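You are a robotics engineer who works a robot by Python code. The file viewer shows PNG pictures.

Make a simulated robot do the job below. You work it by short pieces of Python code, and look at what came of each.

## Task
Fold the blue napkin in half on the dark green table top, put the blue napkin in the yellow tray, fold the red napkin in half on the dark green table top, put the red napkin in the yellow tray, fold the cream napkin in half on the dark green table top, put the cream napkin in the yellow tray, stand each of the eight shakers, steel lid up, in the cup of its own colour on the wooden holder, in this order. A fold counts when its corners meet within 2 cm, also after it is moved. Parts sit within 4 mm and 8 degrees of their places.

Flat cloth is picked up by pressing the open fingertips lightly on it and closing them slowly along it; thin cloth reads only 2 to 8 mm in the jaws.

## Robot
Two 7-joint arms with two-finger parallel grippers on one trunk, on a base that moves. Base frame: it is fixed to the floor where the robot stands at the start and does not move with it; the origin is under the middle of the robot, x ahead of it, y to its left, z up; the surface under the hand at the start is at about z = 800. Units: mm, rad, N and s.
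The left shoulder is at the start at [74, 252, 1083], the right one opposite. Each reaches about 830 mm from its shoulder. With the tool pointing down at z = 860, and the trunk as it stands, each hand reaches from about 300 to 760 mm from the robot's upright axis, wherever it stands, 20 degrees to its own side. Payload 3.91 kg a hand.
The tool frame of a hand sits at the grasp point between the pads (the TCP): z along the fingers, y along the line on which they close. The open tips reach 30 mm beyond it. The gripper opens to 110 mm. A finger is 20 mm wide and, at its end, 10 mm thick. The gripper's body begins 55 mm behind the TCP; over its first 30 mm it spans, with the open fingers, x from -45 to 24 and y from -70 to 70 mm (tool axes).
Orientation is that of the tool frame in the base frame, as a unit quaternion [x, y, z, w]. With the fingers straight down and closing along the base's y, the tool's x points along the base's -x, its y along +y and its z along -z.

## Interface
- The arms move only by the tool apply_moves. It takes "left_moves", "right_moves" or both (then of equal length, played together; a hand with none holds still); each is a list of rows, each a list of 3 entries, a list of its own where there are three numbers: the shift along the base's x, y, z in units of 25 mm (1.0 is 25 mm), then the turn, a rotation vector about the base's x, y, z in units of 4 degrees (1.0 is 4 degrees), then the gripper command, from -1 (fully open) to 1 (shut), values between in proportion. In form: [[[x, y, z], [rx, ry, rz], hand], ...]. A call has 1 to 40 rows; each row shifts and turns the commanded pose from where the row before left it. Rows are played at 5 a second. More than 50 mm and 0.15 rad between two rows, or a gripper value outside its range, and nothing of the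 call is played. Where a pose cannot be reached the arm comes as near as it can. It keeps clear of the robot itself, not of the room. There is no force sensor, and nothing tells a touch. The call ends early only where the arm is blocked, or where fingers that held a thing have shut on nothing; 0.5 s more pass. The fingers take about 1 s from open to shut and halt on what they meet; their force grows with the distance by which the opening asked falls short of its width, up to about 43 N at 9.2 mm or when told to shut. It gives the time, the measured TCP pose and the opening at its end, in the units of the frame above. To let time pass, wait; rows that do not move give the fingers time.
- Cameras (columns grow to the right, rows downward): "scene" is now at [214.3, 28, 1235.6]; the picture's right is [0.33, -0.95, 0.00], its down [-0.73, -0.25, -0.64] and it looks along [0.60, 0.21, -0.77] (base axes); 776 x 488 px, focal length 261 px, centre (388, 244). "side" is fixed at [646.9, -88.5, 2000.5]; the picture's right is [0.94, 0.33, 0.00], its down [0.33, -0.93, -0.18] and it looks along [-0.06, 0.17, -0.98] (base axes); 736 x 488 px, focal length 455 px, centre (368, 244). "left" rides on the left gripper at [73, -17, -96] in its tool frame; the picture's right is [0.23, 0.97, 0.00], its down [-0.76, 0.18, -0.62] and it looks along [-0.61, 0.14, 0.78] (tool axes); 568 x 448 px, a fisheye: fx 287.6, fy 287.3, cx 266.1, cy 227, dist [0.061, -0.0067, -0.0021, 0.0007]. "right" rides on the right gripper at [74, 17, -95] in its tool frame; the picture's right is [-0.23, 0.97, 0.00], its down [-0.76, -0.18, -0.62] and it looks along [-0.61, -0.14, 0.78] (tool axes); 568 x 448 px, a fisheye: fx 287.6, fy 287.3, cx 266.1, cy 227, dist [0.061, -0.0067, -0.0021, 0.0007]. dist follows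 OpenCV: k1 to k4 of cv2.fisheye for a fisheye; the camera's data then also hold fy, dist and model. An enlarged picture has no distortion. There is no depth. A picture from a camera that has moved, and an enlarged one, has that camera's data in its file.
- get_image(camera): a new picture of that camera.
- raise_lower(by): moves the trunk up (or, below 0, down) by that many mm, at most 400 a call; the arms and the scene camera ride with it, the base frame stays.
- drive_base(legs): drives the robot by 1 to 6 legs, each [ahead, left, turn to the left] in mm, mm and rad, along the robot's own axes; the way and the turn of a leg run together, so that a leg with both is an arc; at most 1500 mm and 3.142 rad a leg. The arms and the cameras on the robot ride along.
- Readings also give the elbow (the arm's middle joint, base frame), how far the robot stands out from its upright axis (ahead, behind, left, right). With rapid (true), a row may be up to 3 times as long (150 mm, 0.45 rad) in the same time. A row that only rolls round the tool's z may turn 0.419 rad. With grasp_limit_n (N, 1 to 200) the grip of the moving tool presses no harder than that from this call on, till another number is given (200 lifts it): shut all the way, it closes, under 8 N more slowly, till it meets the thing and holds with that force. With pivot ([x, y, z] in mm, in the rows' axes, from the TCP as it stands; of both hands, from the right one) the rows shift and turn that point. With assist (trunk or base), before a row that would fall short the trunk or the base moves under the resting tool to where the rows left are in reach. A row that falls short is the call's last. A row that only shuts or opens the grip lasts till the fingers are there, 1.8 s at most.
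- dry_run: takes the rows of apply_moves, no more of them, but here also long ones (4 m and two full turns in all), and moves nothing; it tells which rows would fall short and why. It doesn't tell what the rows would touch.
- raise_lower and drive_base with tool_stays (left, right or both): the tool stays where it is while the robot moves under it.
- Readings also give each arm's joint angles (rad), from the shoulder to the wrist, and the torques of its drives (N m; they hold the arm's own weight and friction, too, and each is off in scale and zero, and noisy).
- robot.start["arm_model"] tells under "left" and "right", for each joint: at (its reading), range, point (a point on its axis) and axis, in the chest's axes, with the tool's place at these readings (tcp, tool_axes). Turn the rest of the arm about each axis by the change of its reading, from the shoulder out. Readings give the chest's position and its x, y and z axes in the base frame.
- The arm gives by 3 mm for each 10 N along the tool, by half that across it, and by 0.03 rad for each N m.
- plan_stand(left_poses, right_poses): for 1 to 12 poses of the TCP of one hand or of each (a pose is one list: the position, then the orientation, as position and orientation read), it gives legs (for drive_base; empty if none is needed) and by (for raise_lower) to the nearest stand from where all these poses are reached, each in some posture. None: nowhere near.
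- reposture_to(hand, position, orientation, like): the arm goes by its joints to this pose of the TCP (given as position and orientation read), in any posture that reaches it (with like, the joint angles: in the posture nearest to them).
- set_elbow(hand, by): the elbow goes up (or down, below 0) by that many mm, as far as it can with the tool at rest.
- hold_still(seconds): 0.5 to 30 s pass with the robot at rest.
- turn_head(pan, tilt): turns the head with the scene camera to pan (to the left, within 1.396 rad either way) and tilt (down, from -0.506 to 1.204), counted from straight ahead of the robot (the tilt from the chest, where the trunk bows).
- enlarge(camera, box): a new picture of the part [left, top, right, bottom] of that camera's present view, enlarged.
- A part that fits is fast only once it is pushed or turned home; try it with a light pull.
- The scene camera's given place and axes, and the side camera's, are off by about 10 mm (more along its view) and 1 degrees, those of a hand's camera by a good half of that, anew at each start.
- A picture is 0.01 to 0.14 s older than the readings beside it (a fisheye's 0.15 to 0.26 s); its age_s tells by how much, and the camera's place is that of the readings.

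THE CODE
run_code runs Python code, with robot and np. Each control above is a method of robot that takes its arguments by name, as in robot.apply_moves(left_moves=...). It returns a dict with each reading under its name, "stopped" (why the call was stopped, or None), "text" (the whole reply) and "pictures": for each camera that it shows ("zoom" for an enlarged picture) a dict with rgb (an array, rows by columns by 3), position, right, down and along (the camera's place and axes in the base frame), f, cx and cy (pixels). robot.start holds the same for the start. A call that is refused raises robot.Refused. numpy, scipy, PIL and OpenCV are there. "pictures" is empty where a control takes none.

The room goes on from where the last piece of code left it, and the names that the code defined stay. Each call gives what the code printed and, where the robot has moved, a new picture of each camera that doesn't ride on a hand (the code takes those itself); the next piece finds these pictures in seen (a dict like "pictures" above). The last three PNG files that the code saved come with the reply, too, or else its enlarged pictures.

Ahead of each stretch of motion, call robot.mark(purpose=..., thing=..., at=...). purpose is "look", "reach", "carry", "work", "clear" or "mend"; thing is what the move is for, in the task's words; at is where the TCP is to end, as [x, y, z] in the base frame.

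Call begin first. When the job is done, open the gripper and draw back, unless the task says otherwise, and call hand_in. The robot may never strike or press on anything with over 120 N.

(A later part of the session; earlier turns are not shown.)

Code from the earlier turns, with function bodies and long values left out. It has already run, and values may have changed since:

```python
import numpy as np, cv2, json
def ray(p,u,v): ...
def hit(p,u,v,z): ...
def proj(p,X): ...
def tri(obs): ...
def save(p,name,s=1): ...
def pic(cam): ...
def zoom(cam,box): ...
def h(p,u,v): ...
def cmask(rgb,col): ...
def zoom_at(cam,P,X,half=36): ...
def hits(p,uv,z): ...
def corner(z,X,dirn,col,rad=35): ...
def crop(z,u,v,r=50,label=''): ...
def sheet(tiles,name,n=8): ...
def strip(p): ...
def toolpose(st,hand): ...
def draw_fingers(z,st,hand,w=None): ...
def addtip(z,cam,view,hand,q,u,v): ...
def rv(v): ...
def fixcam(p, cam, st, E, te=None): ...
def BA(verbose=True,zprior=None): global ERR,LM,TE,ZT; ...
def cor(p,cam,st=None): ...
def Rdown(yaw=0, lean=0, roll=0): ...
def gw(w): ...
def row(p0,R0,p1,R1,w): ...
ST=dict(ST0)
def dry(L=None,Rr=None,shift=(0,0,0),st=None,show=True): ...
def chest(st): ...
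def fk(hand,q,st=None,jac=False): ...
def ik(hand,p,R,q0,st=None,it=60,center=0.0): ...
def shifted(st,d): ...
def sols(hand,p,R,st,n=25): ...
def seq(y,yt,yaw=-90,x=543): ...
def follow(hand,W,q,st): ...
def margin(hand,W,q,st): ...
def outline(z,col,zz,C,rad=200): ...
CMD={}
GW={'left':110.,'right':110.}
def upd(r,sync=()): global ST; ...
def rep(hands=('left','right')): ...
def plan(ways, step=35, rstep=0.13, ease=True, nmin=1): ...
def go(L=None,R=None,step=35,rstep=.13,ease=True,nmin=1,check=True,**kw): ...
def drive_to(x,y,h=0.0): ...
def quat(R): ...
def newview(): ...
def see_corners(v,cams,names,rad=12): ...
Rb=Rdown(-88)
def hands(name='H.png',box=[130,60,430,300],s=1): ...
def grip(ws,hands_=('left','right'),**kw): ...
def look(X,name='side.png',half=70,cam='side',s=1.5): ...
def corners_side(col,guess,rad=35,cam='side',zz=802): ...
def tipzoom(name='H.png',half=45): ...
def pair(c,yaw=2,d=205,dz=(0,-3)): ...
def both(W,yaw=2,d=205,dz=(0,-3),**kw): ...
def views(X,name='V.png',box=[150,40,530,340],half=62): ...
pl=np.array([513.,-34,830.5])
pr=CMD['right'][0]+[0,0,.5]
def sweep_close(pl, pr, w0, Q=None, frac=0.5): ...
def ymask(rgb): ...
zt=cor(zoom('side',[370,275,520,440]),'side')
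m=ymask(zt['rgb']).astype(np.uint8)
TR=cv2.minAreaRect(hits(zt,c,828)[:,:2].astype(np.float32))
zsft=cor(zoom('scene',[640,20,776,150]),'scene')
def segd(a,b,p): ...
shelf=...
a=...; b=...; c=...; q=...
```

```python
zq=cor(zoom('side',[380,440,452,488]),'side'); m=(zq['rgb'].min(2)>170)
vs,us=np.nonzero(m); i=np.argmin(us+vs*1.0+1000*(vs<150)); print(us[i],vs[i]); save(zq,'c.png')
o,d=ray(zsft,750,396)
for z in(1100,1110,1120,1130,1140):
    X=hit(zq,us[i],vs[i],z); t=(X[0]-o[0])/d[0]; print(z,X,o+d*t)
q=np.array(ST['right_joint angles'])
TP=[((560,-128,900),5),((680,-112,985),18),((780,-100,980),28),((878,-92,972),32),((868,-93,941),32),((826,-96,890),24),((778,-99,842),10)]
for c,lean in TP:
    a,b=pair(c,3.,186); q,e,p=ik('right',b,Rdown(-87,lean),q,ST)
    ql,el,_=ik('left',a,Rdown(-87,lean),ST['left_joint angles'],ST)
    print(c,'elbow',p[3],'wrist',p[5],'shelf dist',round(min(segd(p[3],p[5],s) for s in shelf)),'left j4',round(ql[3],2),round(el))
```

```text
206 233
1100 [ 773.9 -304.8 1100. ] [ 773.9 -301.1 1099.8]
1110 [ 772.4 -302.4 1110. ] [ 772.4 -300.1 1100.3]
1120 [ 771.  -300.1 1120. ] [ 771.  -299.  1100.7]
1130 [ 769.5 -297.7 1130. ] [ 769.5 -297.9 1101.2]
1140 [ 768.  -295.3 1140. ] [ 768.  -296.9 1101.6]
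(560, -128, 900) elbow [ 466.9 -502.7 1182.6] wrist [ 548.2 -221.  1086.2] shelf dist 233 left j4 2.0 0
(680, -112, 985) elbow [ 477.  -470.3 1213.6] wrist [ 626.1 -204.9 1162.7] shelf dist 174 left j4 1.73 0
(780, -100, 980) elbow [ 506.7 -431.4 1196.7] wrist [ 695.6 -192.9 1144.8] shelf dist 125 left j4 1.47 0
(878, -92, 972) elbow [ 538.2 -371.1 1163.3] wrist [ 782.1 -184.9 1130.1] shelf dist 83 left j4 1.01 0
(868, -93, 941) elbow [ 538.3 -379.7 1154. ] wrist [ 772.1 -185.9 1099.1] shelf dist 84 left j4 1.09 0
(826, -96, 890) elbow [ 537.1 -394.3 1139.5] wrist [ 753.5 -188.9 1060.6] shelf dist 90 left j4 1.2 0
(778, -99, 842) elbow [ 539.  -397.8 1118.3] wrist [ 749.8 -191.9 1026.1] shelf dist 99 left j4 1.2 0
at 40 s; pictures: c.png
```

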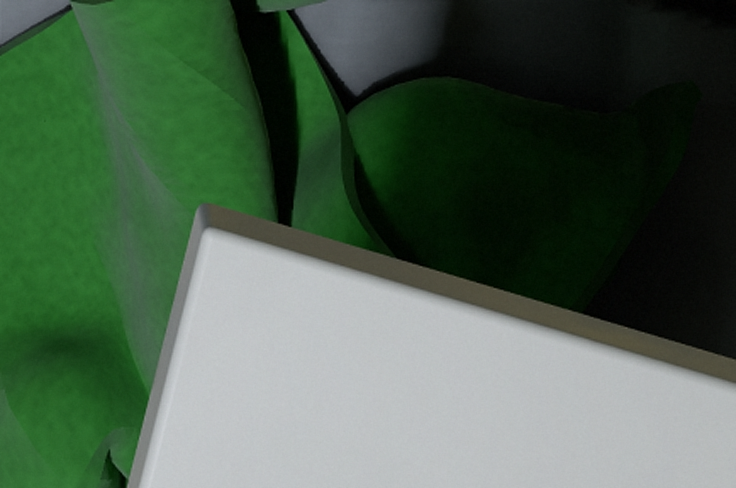

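```python
robot.mark(purpose='carry',thing='blue napkin',at=[778,-5,842])
both([((530,-128,858),0,0),((585,-124,935),8,0),((680,-112,985),18,0),((780,-100,982),28,0),((845,-95,976),31,0)],yaw=3,d=186,step=22); rep()
def shelfd():
    t,R,p=fk('right',ST['right_joint angles']); print('elbow',p[3],'shelf dist',min(segd(p[3],p[5],s) for s in shelf))
shelfd()
save(np.hstack([pic('left')['rgb'],pic('right')['rgb']]),'H.png',1.3); zs=look((800,-170,900),half=75)
```

```text
left [841.2  -2.4 976.1] d [ 1.1 -0.3  0.1] dR [-0.23, 0.07, -0.12] w 1.9 q [2.23, 0.19, -1.59, 1.2, 1.22, -1.33, -0.47] tq [23.4, 1.7, 6.4, -0.9, -0.6, 0.1, 0.1]
right [ 849.9 -187.3  973.3] d [0.  0.6 0.3] dR [0.03, -0.02, -0.13] w 2.2 q [2.45, 0.38, -1.98, 1.32, -1.65, 1.06, -0.62] tq [21.3, 0.9, 6.2, -3.2, -0.4, -0.2, 0.0]
elbow [ 528.3 -395.7 1178.8] shelf dist 94.67016837029361
at 46 s; pictures: scene, side, H.png, side.png
```

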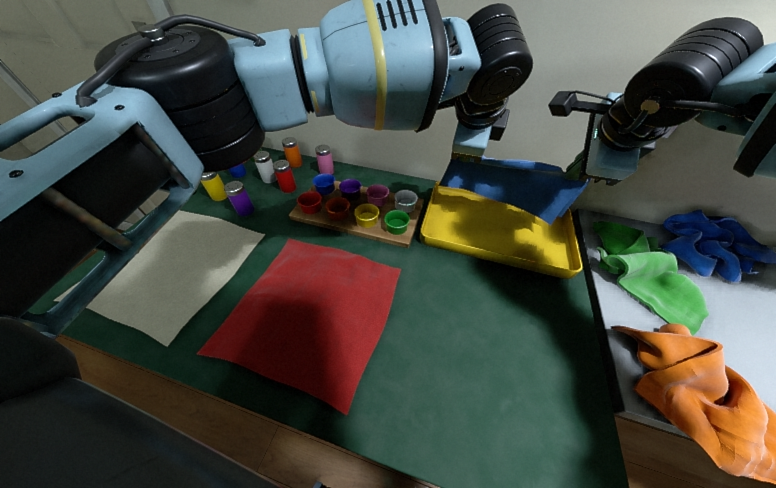

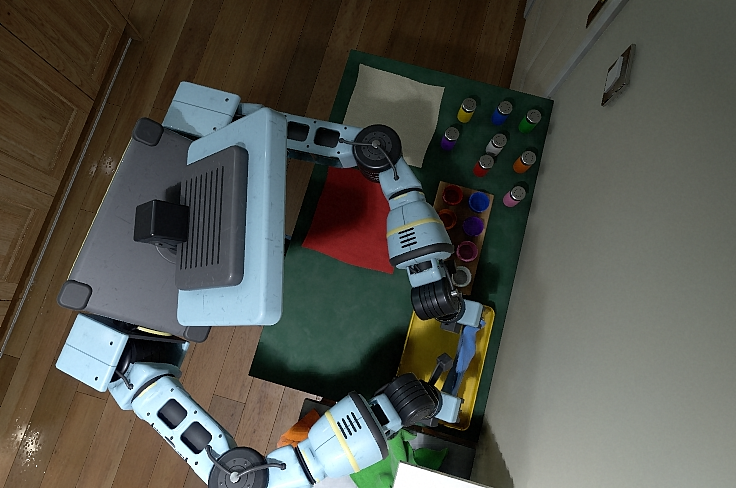

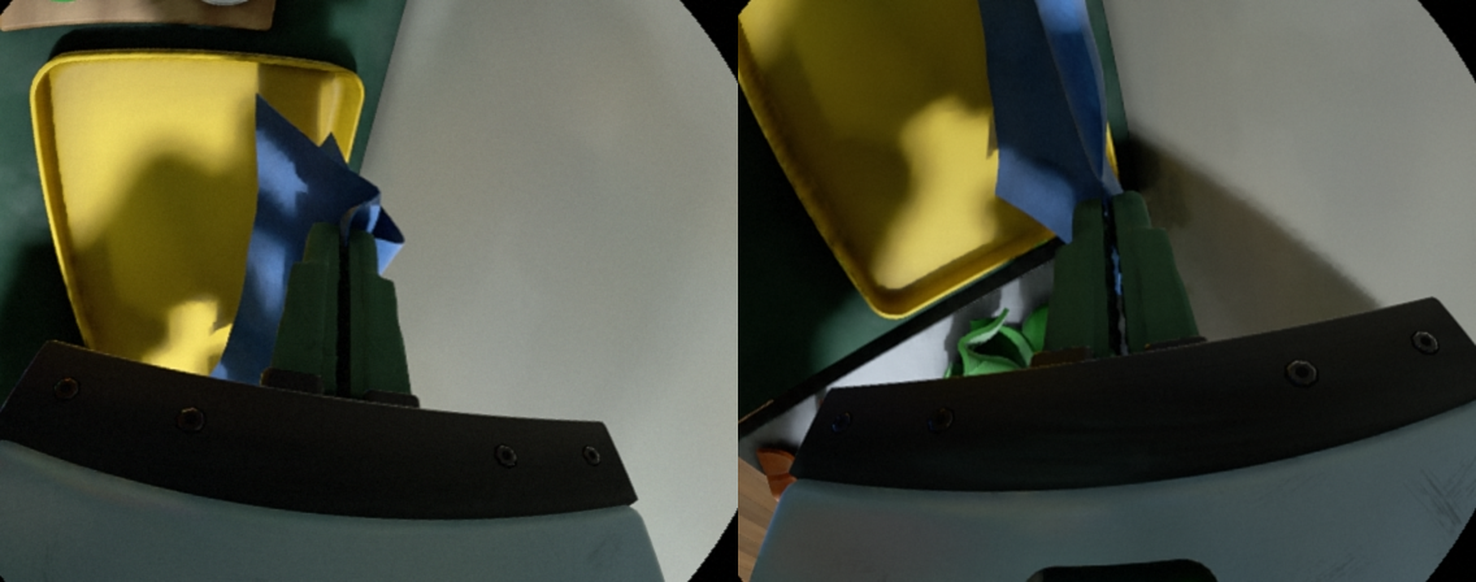

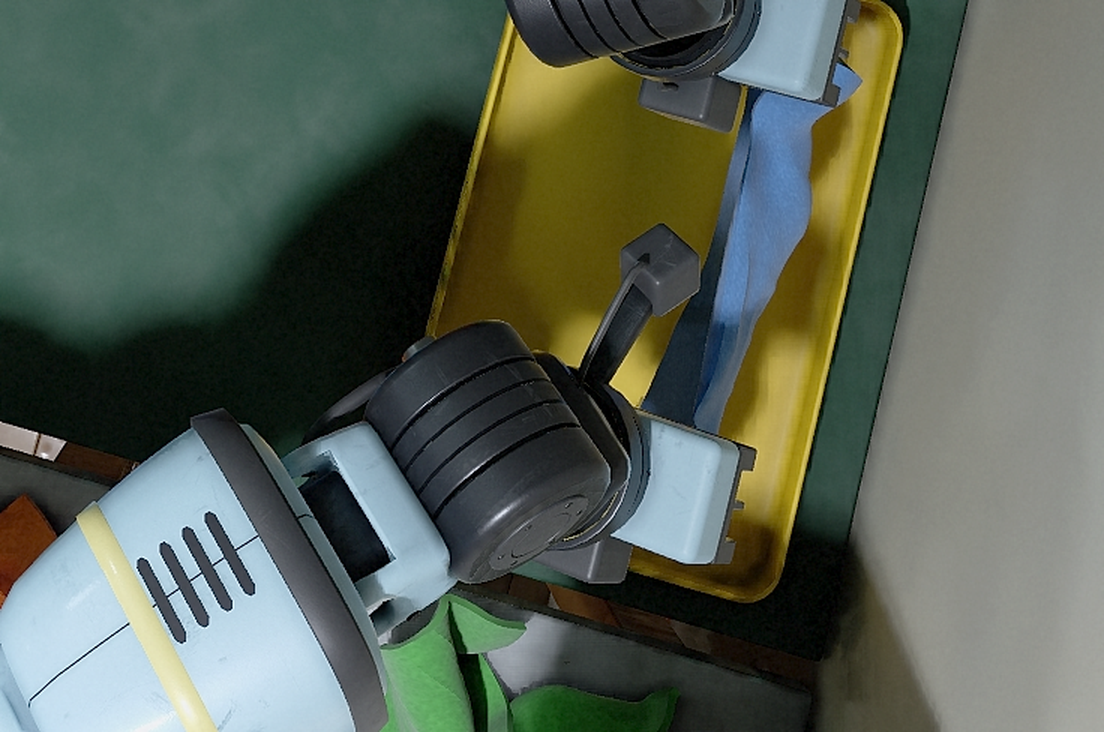

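```python
Lc=cor(pic('left'),'left',ST); Rc=cor(pic('right'),'right',ST); zsc=cor(zoom('scene',[425,140,595,240]),'scene'); save((255*(zsc['rgb']/255.)**.6).astype(np.uint8),'c.png')
sc=cor(pic('scene'),'scene')
print(tri([(Lc,257/1.3,94/1.3),(sc,440,182)]),tri([(Rc,258/1.3,197/1.3),(sc,551,223)]))
```

```text
(array([837.3,  35.9, 890.6]), [0.7, 0.7]) (array([ 849.4, -203.1,  845.4]), [0.5, 0.5])
at 47 s; pictures: c.png
```

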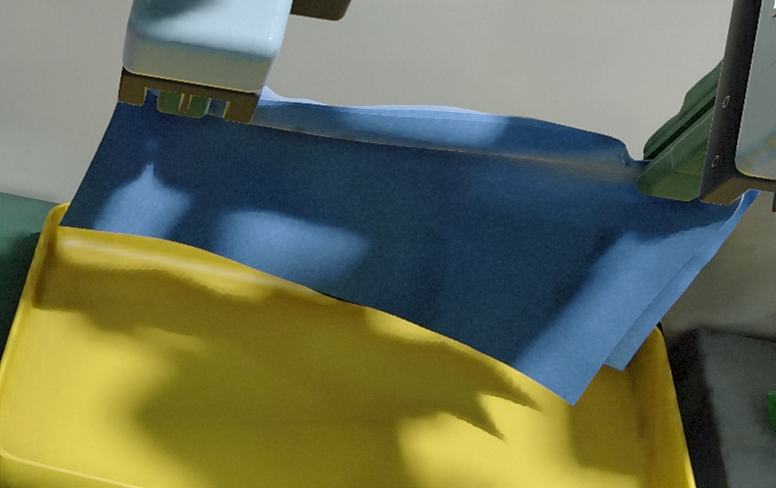

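```python
def both2(W,yaw=3,d=186,**kw):
    L=[];R=[]
    for (x,y),zl,zr,lean,w in W:
        dd=np.sqrt(d*d-(zl-zr-3)**2); a,b=pair((x,y,0),yaw,dd,(zl,zr)); Q=Rdown(-90+yaw,lean); L.append((a,Q,w)); R.append((b,Q,w))
    return go(L=L,R=R,**kw)
robot.mark(purpose='carry',thing='blue napkin',at=[772,-9,842])
both2([((878,-96),930,957,33,0),((878,-96),892,931,33,0),((829,-99),868,885,21,0),((777,-102),842,839,0,0)],step=13); rep(); shelfd()
save(np.hstack([pic('left')['rgb'],pic('right')['rgb']]),'H.png',1.3); zs=look((830,-105,805),half=70)
```

```text
left [772.5  -9.5 843. ] d [ 0.4 -0.4  1. ] dR [-0.17, 0.16, -0.0] w 1.9 q [2.02, 0.1, -1.57, 0.99, 1.5, -1.52, -0.63] tq [22.8, 0.9, 4.5, 0.4, 0.2, -0.2, 0.0]
right [ 781.3 -193.9  839.2] d [-0.6  1.   0.2] dR [0.16, 0.17, 0.24] w 2.4 q [2.2, 0.34, -1.93, 1.15, -1.35, 1.31, -0.86] tq [22.2, 1.6, 5.7, -1.8, -0.1, 0.1, 0.0]
elbow [ 546.5 -380.6 1102. ] shelf dist 84.79708851312553
at 51 s; pictures: scene, side, H.png, side.png
```

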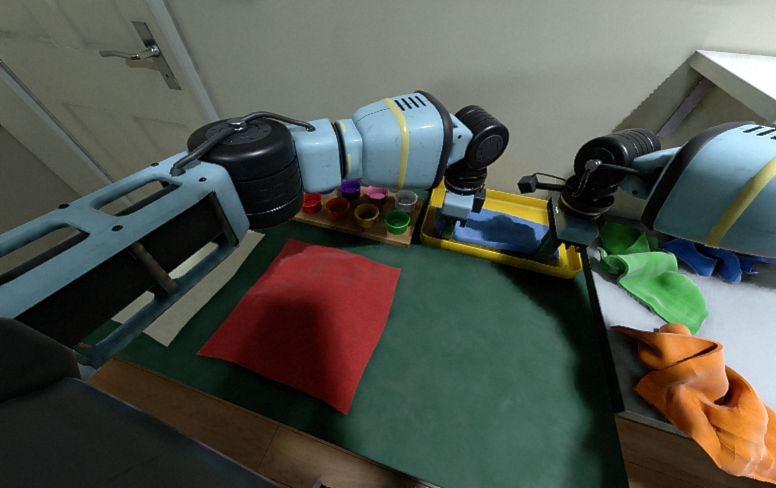

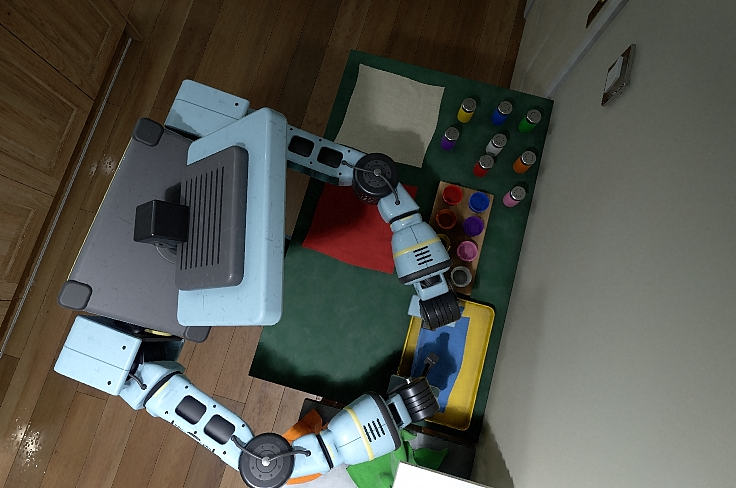

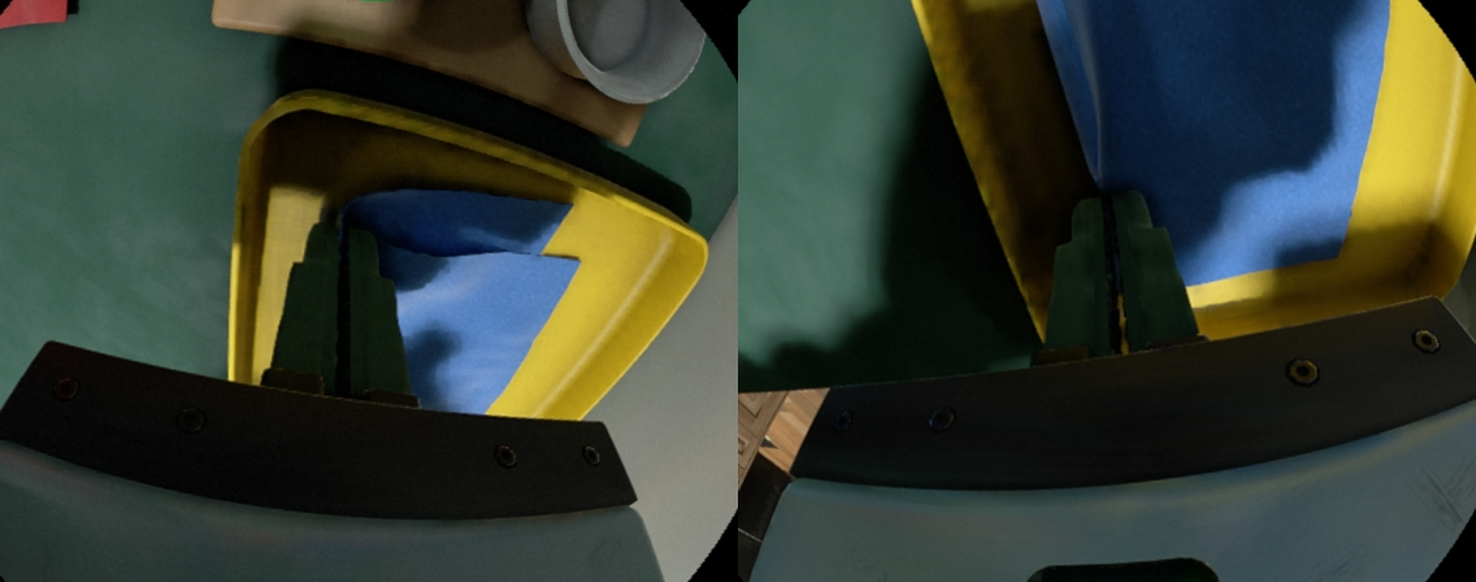

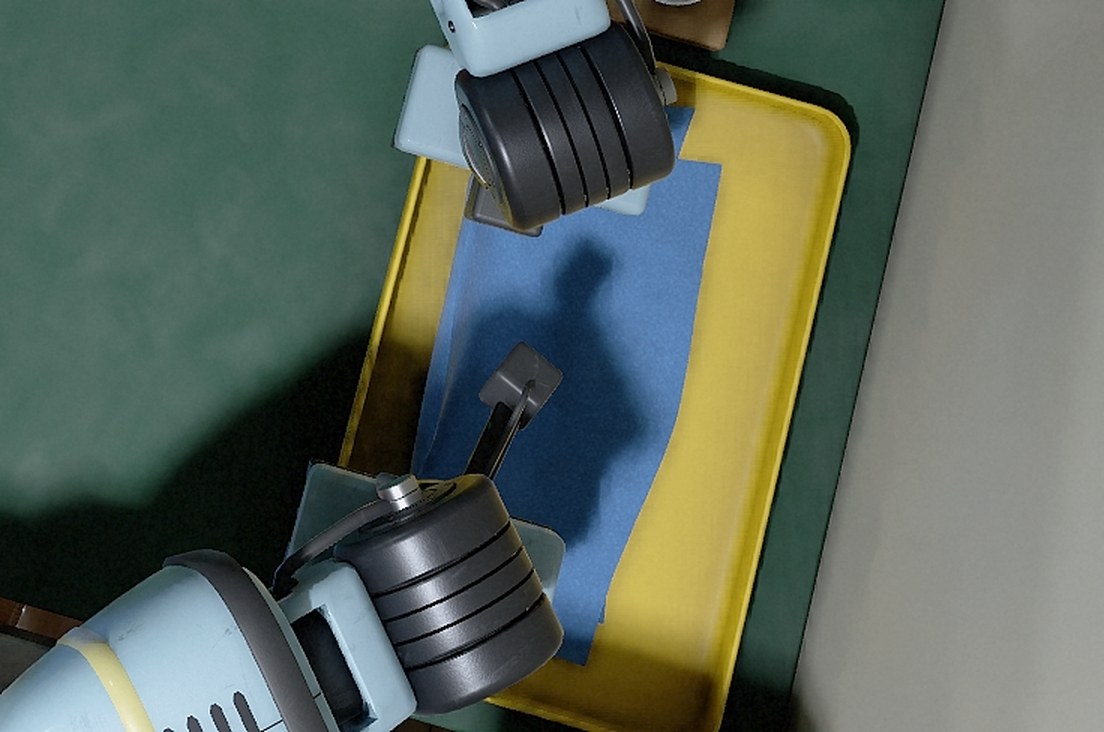

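```python
robot.mark(purpose='clear',thing='blue napkin',at=[790,-9,880])
grip([16])
both2([((779,-102),862,859,3,16),((795,-102),885,882,12,16)],step=14); rep(); shelfd()
hl,hr,zs=views((830,-105,805),box=[150,40,530,340],half=70)
```

```text
left [790.8  -8.9 885.2] d [0.7 0.2 0.2] dR [-0.02, -0.02, 0.09] w 15.8 q [2.1, 0.16, -1.6, 1.15, 1.4, -1.42, -0.52] tq [22.8, 0.4, 6.4, -0.2, -0.0, 0.1, 0.0]
right [ 800.2 -194.8  882.5] d [0.3 0.1 0.5] dR [0.22, 0.07, 0.12] w 16.3 q [2.31, 0.39, -1.97, 1.29, -1.46, 1.18, -0.74] tq [20.8, -0.3, 6.7, -2.6, 0.0, -0.0, -0.1]
elbow [ 537.6 -397.5 1136. ] shelf dist 81.75973545326914
at 53 s; pictures: scene, side, H.png, side.png
```

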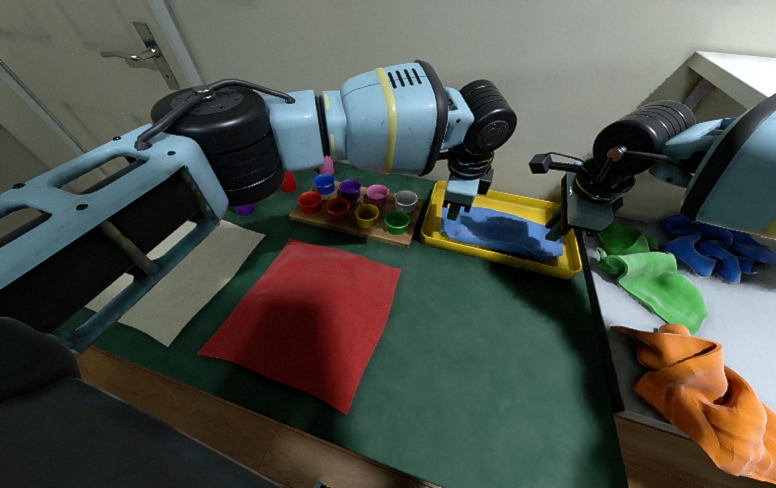

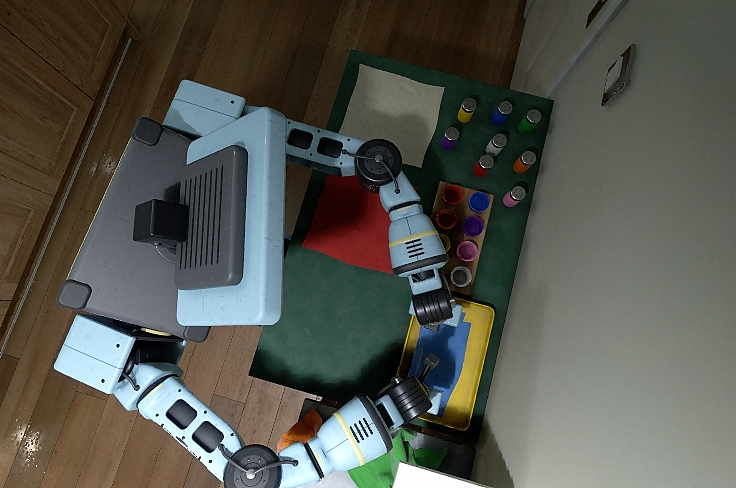

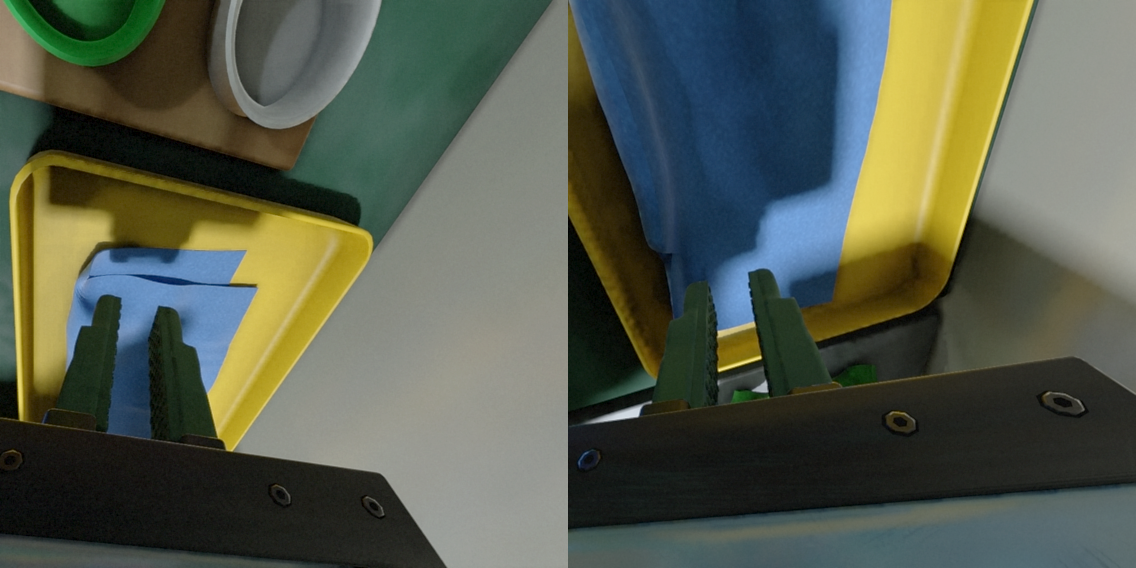

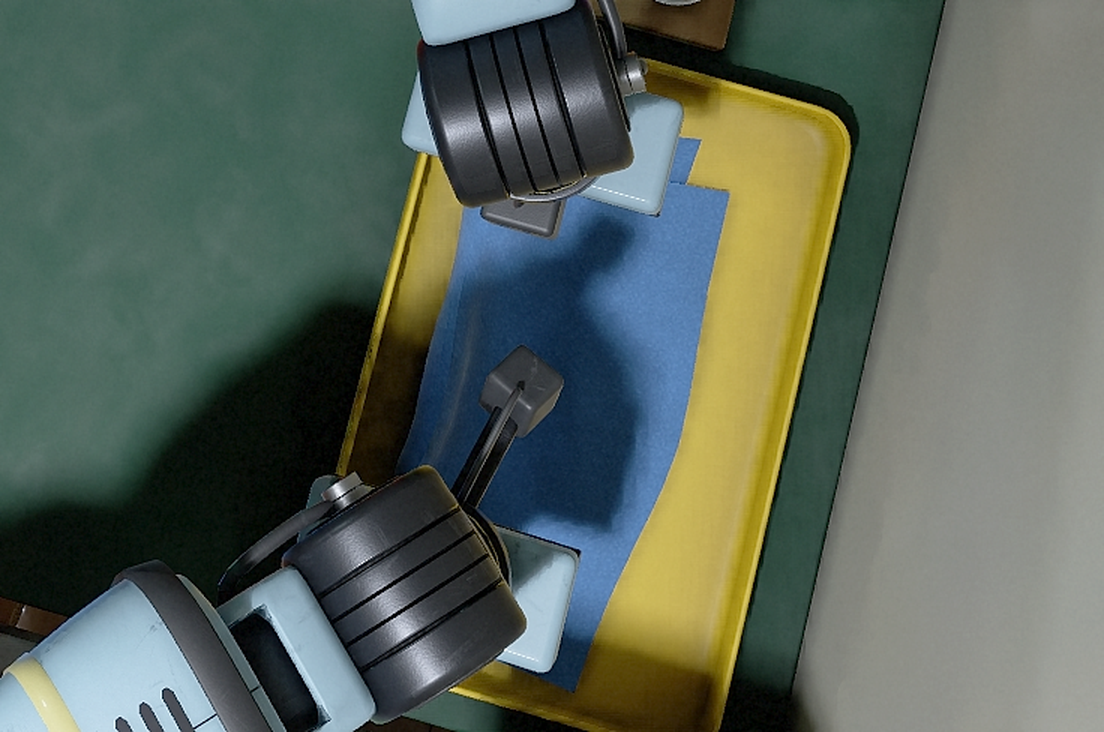

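```python
print('side: topL',hit(zs,729/1.5,191/1.5,807),'botL',hit(zs,700/1.5,140/1.5,805),'topR',hit(zs,574/1.5,692/1.5,807))
print('left: topL',hit(hl,257,285,807),'botL',hit(hl,246,250,805),'crease end',hit(hl,100,250,806),hit(hl,88,278,812))
print('right: topR',hit(hr,834-568,302,807),'crease',hit(hr,650-568,247,810),hit(hr,670-568,310,808))
print(tri([(zs,729/1.5,191/1.5),(hl,257,285)]),tri([(zs,700/1.5,140/1.5),(hl,246,250)]),tri([(zs,574/1.5,692/1.5),(hr,834-568,302)]))
a=zoom('left',[170,150,350,300]); b=zoom('right',[190,100,370,260])
save((255*(np.hstack([a['rgb'],b['rgb']])/255.)**.6).astype(np.uint8),'H.png',1.3)
z=zoom('scene',[425,180,595,285]); save((255*(z['rgb']/255.)**.6).astype(np.uint8),'c.png',1.5)
```

```text
side: topL [886.1   2.7 807. ] botL [866.1  22.  805. ] topR [ 882.6 -244.   807. ]
left: topL [891.9   0.3 807. ] botL [871.9  20.1 805. ] crease end [782.    1.3 806. ] [777.4 -14.  812. ]
right: topR [ 886.4 -245.2  807. ] crease [ 774.5 -179.3  810. ] [ 775.2 -219.6  808. ]
(array([884.9,   2.6, 814.6]), [0.7, 0.7]) (array([864.8,  21.7, 814.2]), [0.7, 0.7]) (array([ 882.6, -242.8,  811.4]), [1.2, 1.2])
at 53 s; pictures: H.png, c.png
```

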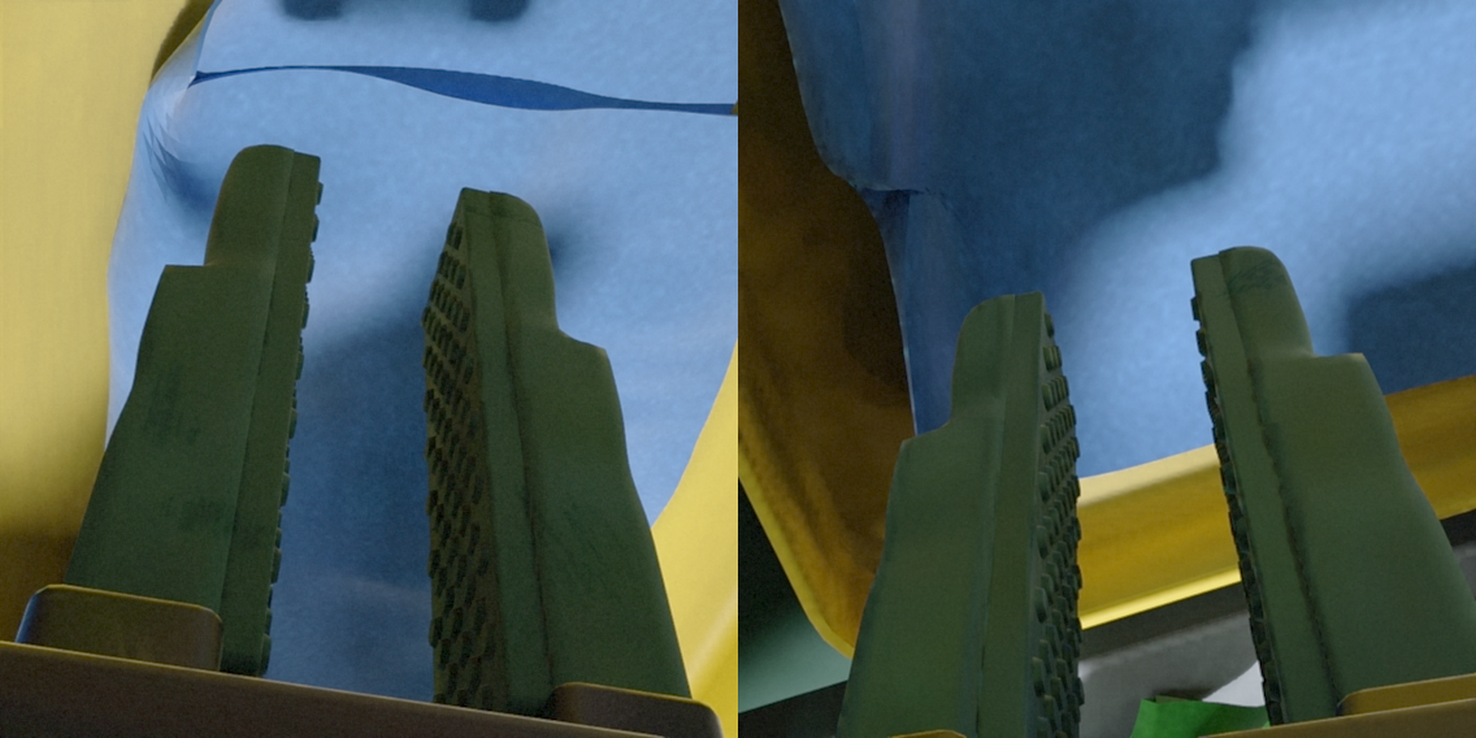

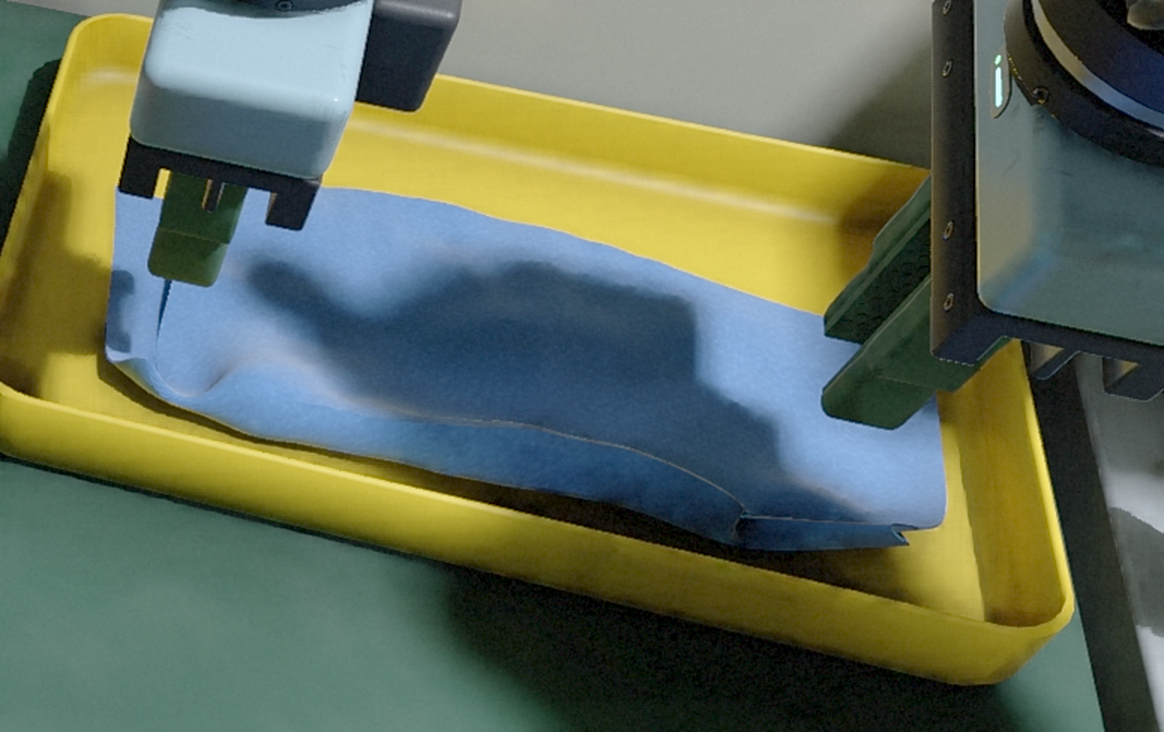

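```python
robot.mark(purpose='mend',thing='blue napkin',at=[850,-22,838])
Q=Rdown(-87,17); p=np.array([850.,-22,842])
go(L=[(p+[-6,2,22],Q,0),(p,Q,0)],step=16); rep(('left',))
def touch(hand,p,Q,w,dz=2.0,thr=1.0,n=6):
    d0=(toolpose(ST,hand)[0]-CMD[hand][0])[2]; p=np.array(p,float)
    for i in range(n):
        p=p-[0,0,dz]; go(**{hand[0].upper():[(p,Q,w)]}); d=(toolpose(ST,hand)[0]-p)[2]; print('  z',p[2],'d',round(d,1),np.round(ST[hand+'_joint torques'][:4],1))
        if d-min(d0,.3)>thr: break
    return p
p=touch('left',p,Q,0,n=4)
def lz(box=[170,110,430,320]):
    a=zoom('left',box); save((255*(a['rgb']/255.)**.6).astype(np.uint8),'H.png',1.3); return cor(a,'left',ST)
hl=lz()
```

```text
left [850.7 -21.5 842.5] d [0.7 0.5 0.5] dR [-0.22, 0.07, 0.08] w 0.0 q [2.02, -0.02, -1.6, 0.74, 1.32, -1.27, -0.71] tq [23.4, -0.2, 4.1, 0.1, -0.2, 0.3, 0.2]
  z 840.0 d 0.0 [23.7  0.   4.4  0.4]
  z 838.0 d 0.0 [23.9  0.   3.9  0.5]
  z 836.0 d 1.6 [21.4 -0.2  3.7  0.1]
at 57 s; pictures: scene, side, H.png
```

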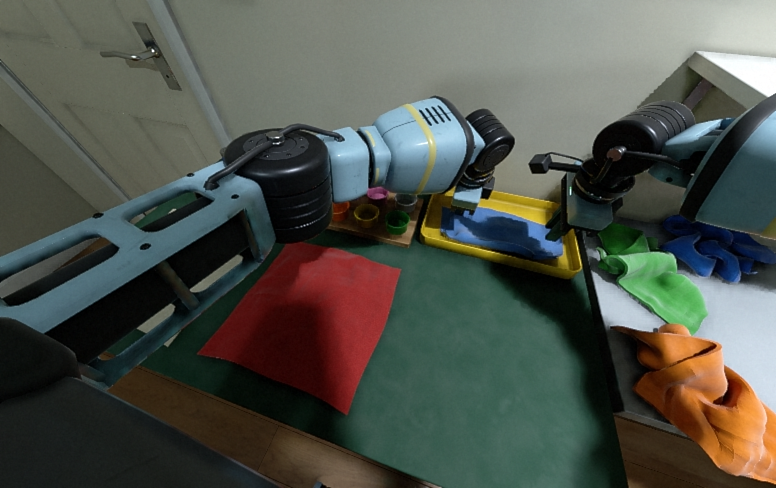

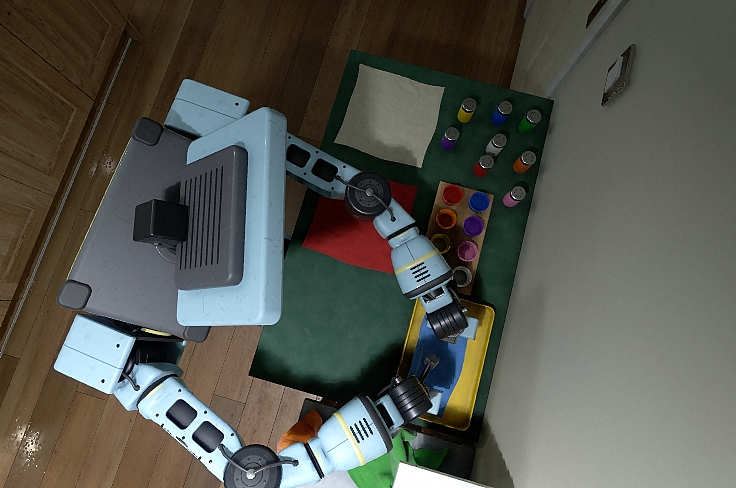

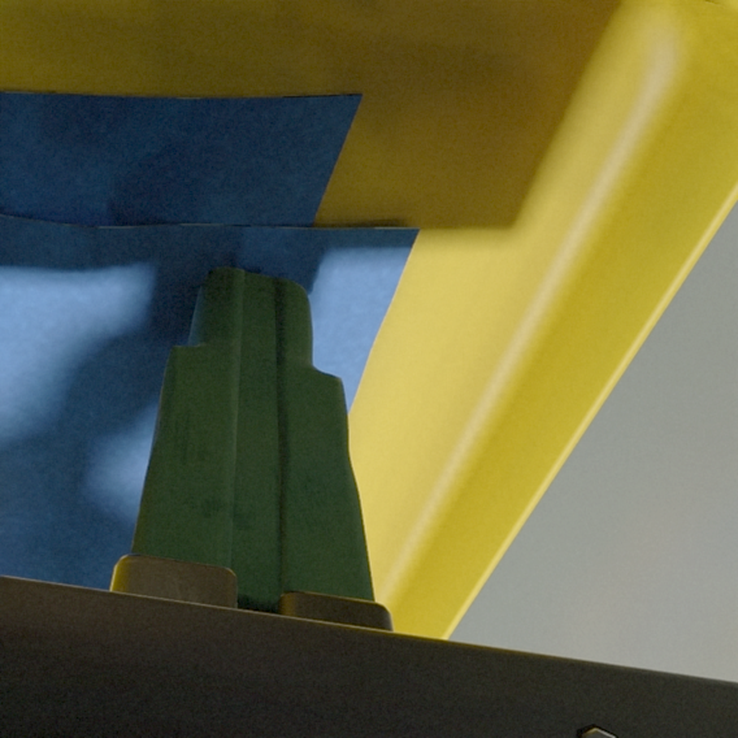

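```python
print('before',hit(hl,418/1.3,229/1.3,808),hit(hl,362/1.3,94/1.3,807))
p=np.array([850.,-22,837.6])
go(L=[(p+[-2,2,0],Q,0),(p+[-9,11,0],Q,0)],step=4,ease=False); rep(('left',))
hl=lz(); zs=look((830,-105,805),half=70)
```

```text
before [887.5  -0.2 808. ] [866.7  20.7 807. ]
left [841.6 -11.3 838.1] d [ 0.6 -0.3  0.5] dR [-0.08, -0.09, 0.27] w 0.0 q [2.01, 0.05, -1.61, 0.86, 1.3, -1.28, -0.65] tq [22.5, 0.1, 4.8, 0.0, 0.1, 0.1, -0.0]
at 58 s; pictures: scene, side, H.png, side.png
```

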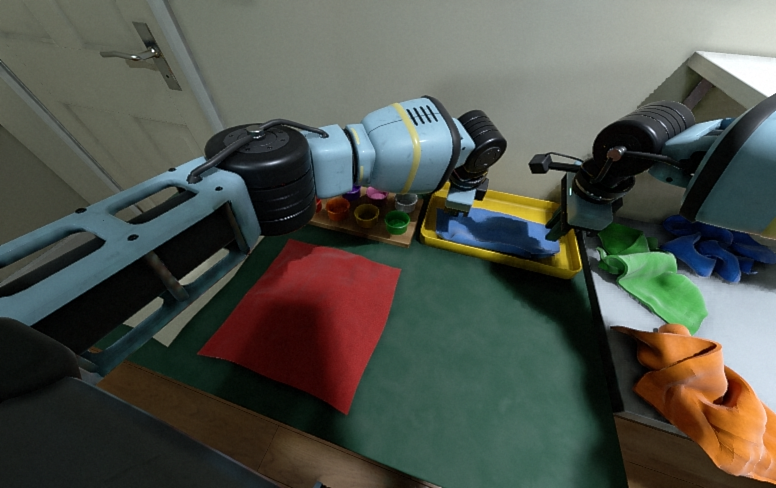

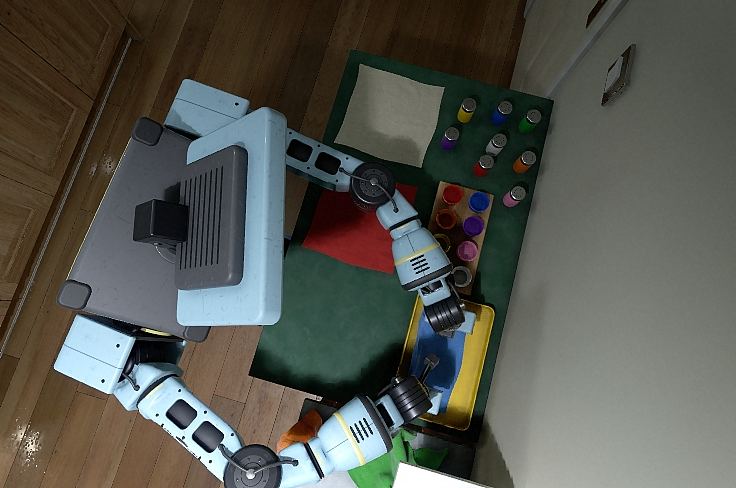

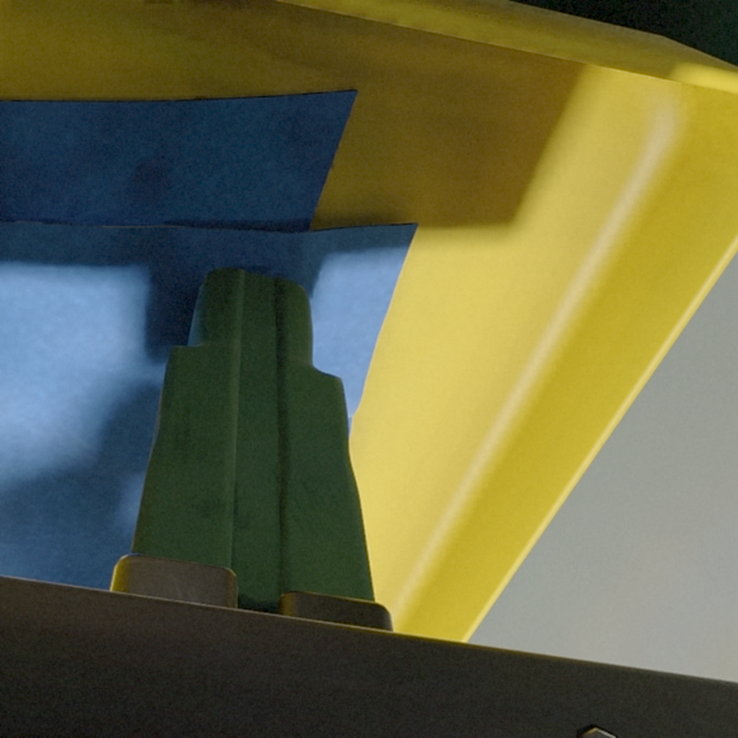

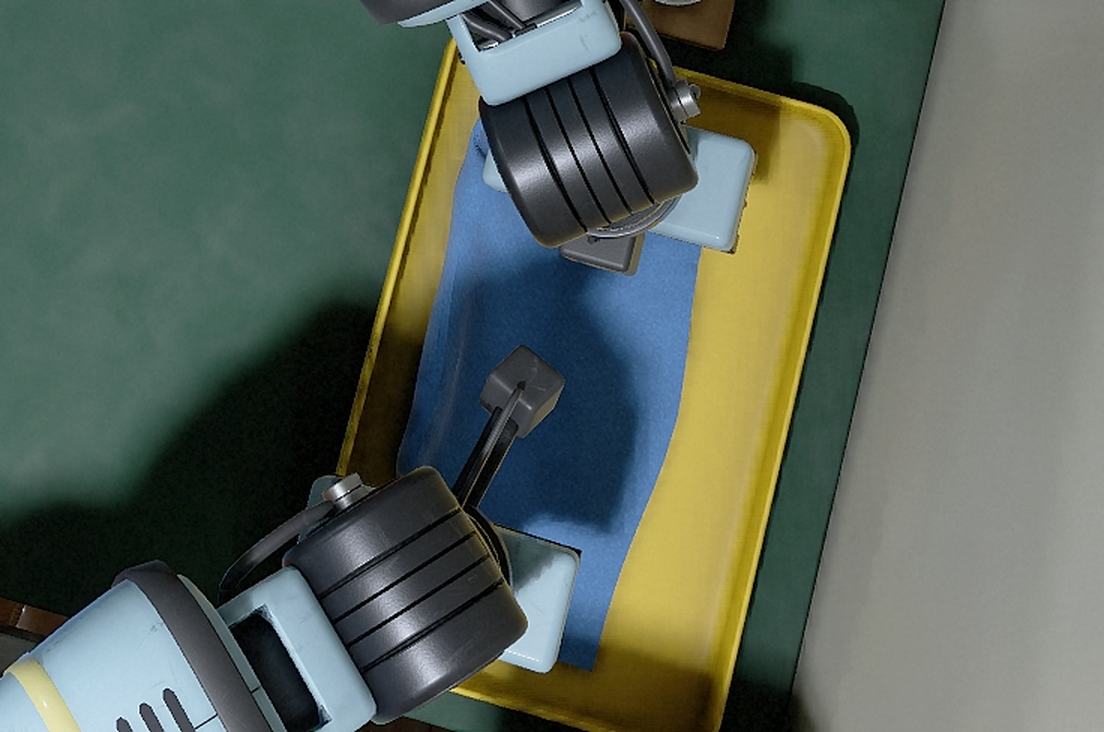

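```python
print('topL',hit(hl,417/1.3,224/1.3,807.5),'edge',hit(hl,375/1.3,338/1.3,807),hit(hl,350/1.3,440/1.3,807),'botL',hit(hl,357/1.3,90/1.3,807),'bot edge',hit(hl,311/1.3,230/1.3,807))
print('topR',hit(zs,592/1.5,669/1.5,807))
Q=Rdown(-87,20)
r=dry([((872,-6,845),Q),((872,-6,838),Q),((859,14,838),Q)])
```

```text
topL [878.5  10.7 807.5] edge [881.1 -16.2 807. ] [887.1 -46.1 807. ] botL [856.9  31.3 807. ] bot edge [857.6   6.2 807. ]
topR [ 887.6 -231.4  807. ]
every row is in reach
at 58 s; pictures: scene, side
```

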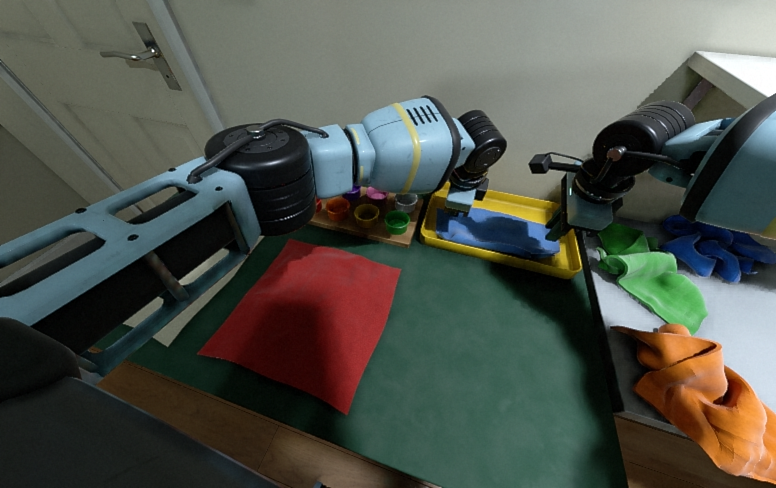

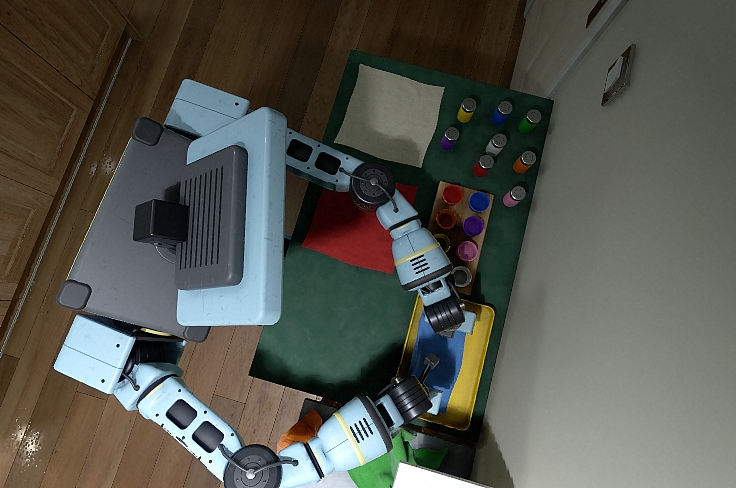

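```python
robot.mark(purpose='mend',thing='blue napkin',at=[864,13,838])
p=np.array([872.,-5,837.8])
go(L=[((843,-11,848),Rdown(-87,18),0),((866,-6,850),Q,0),(p+[0,0,4],Q,0),(p,Q,0)],step=8); rep(('left',))
go(L=[(p+[-7,16,0],Q,0)],step=4,ease=False); rep(('left',))
hl=lz(); zs=look((830,-105,805),half=70)
```

```text
left [872.7  -5.1 838.6] d [ 0.7 -0.1  0.8] dR [-0.17, 0.03, -0.23] w 0.0 q [2.02, -0.02, -1.62, 0.67, 1.32, -1.2, -0.77] tq [23.8, 1.2, 3.8, 0.4, -0.2, 0.4, 0.0]
left [865.4  11.1 838.1] d [0.4 0.1 0.3] dR [-0.17, 0.03, -0.23] w 0.0 q [2.02, 0.06, -1.62, 0.81, 1.3, -1.21, -0.72] tq [23.8, 0.5, 4.5, 0.0, -0.1, 0.3, 0.1]
at 61 s; pictures: scene, side, H.png, side.png
```

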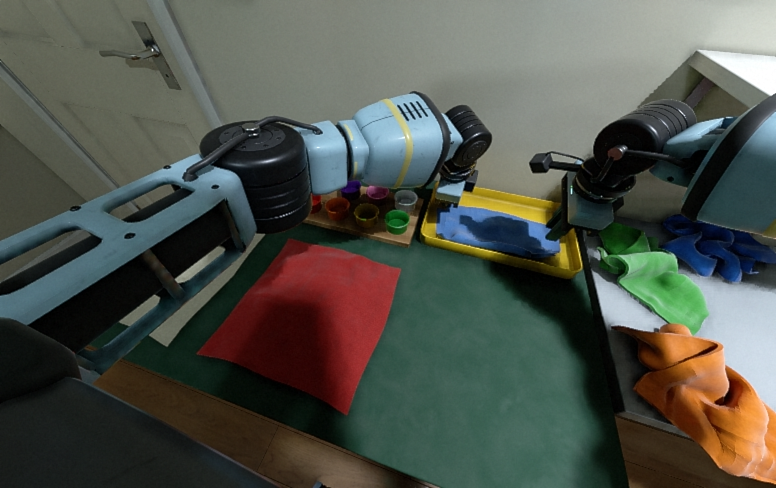

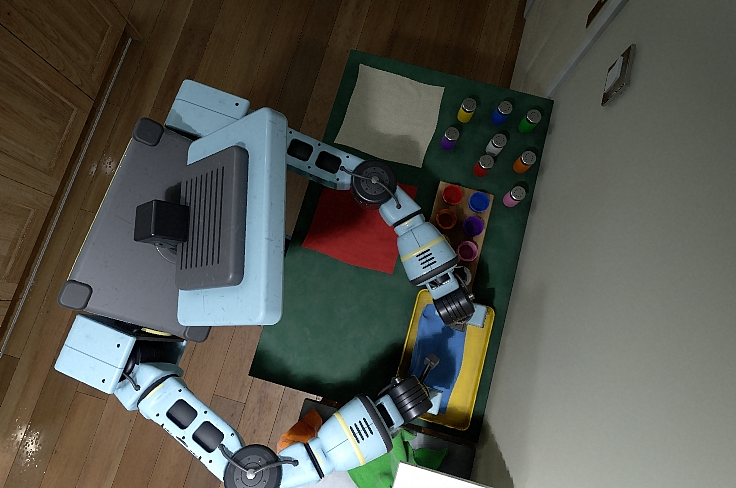

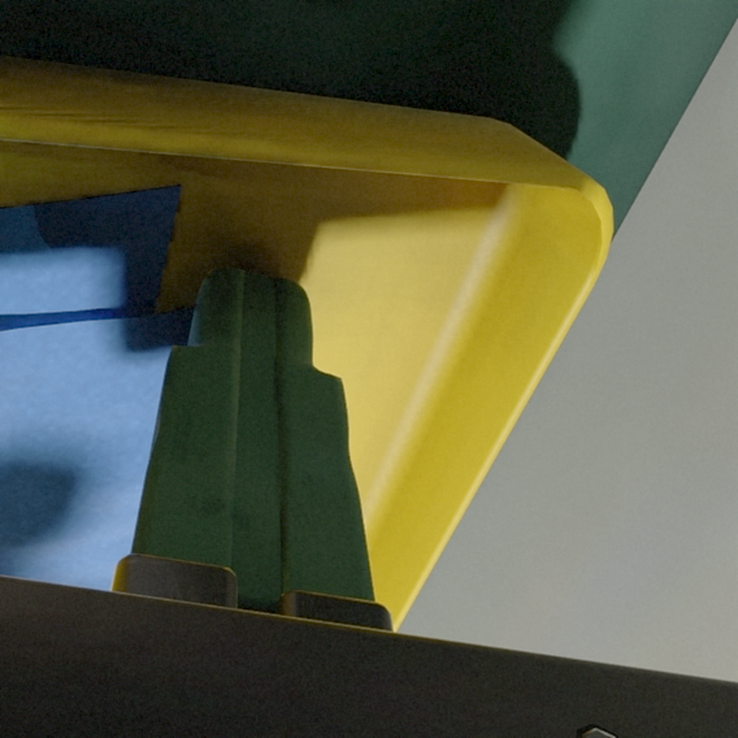

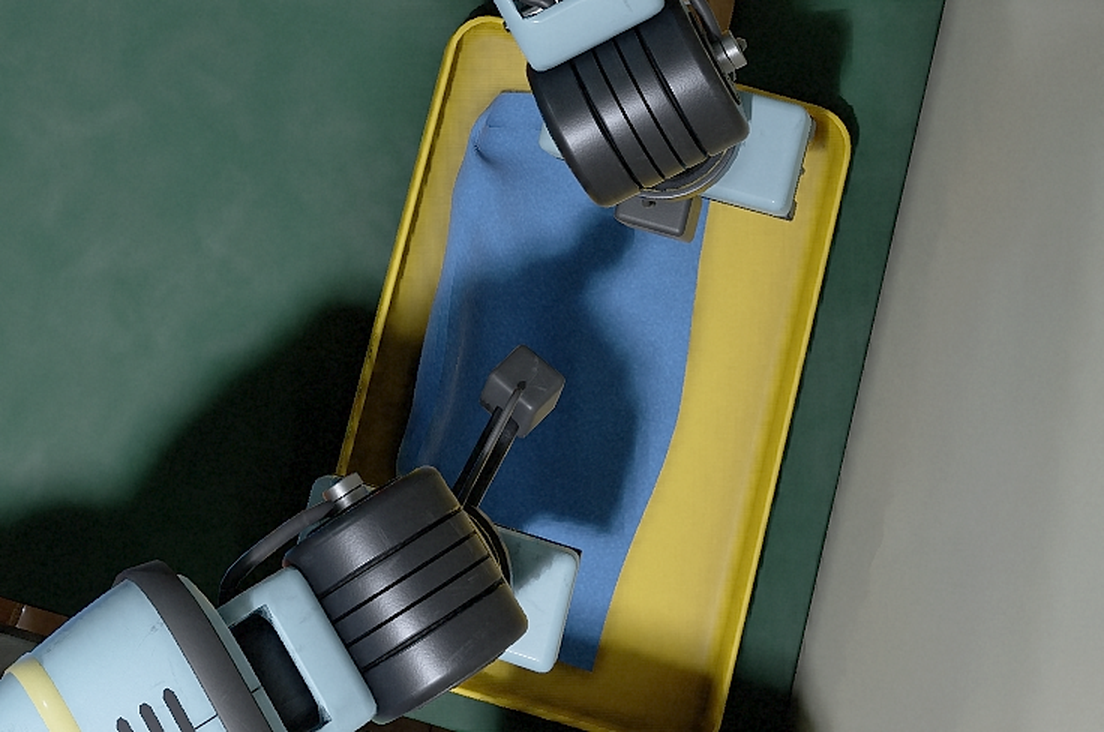

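```python
robot.mark(purpose='mend',thing='blue napkin',at=[867,22,836])
p=np.array([874.,9,836.0])
go(L=[((867,11,845),Q,0),(p+[0,0,8],Q,0),(p,Q,0)],step=6); rep(('left',))
go(L=[(p+[-7,12,0],Q,0)],step=4,ease=False); rep(('left',))
hl=lz(); zs=look((830,-105,805),half=70)
```

```text
left [874.7   9.1 837. ] d [0.7 0.1 1. ] dR [-0.17, 0.03, -0.23] w 0.0 q [2.01, 0.01, -1.61, 0.7, 1.3, -1.2, -0.78] tq [23.4, 0.4, 3.9, 0.2, -0.0, 0.2, 0.0]
left [866.8  21.2 837.3] d [-0.2  0.2  1.3] dR [-0.17, -0.13, -0.23] w 0.0 q [2.01, 0.09, -1.61, 0.82, 1.29, -1.21, -0.72] tq [22.6, 1.1, 3.9, 0.3, -0.0, 0.0, 0.1]
at 64 s; pictures: scene, side, H.png, side.png
```

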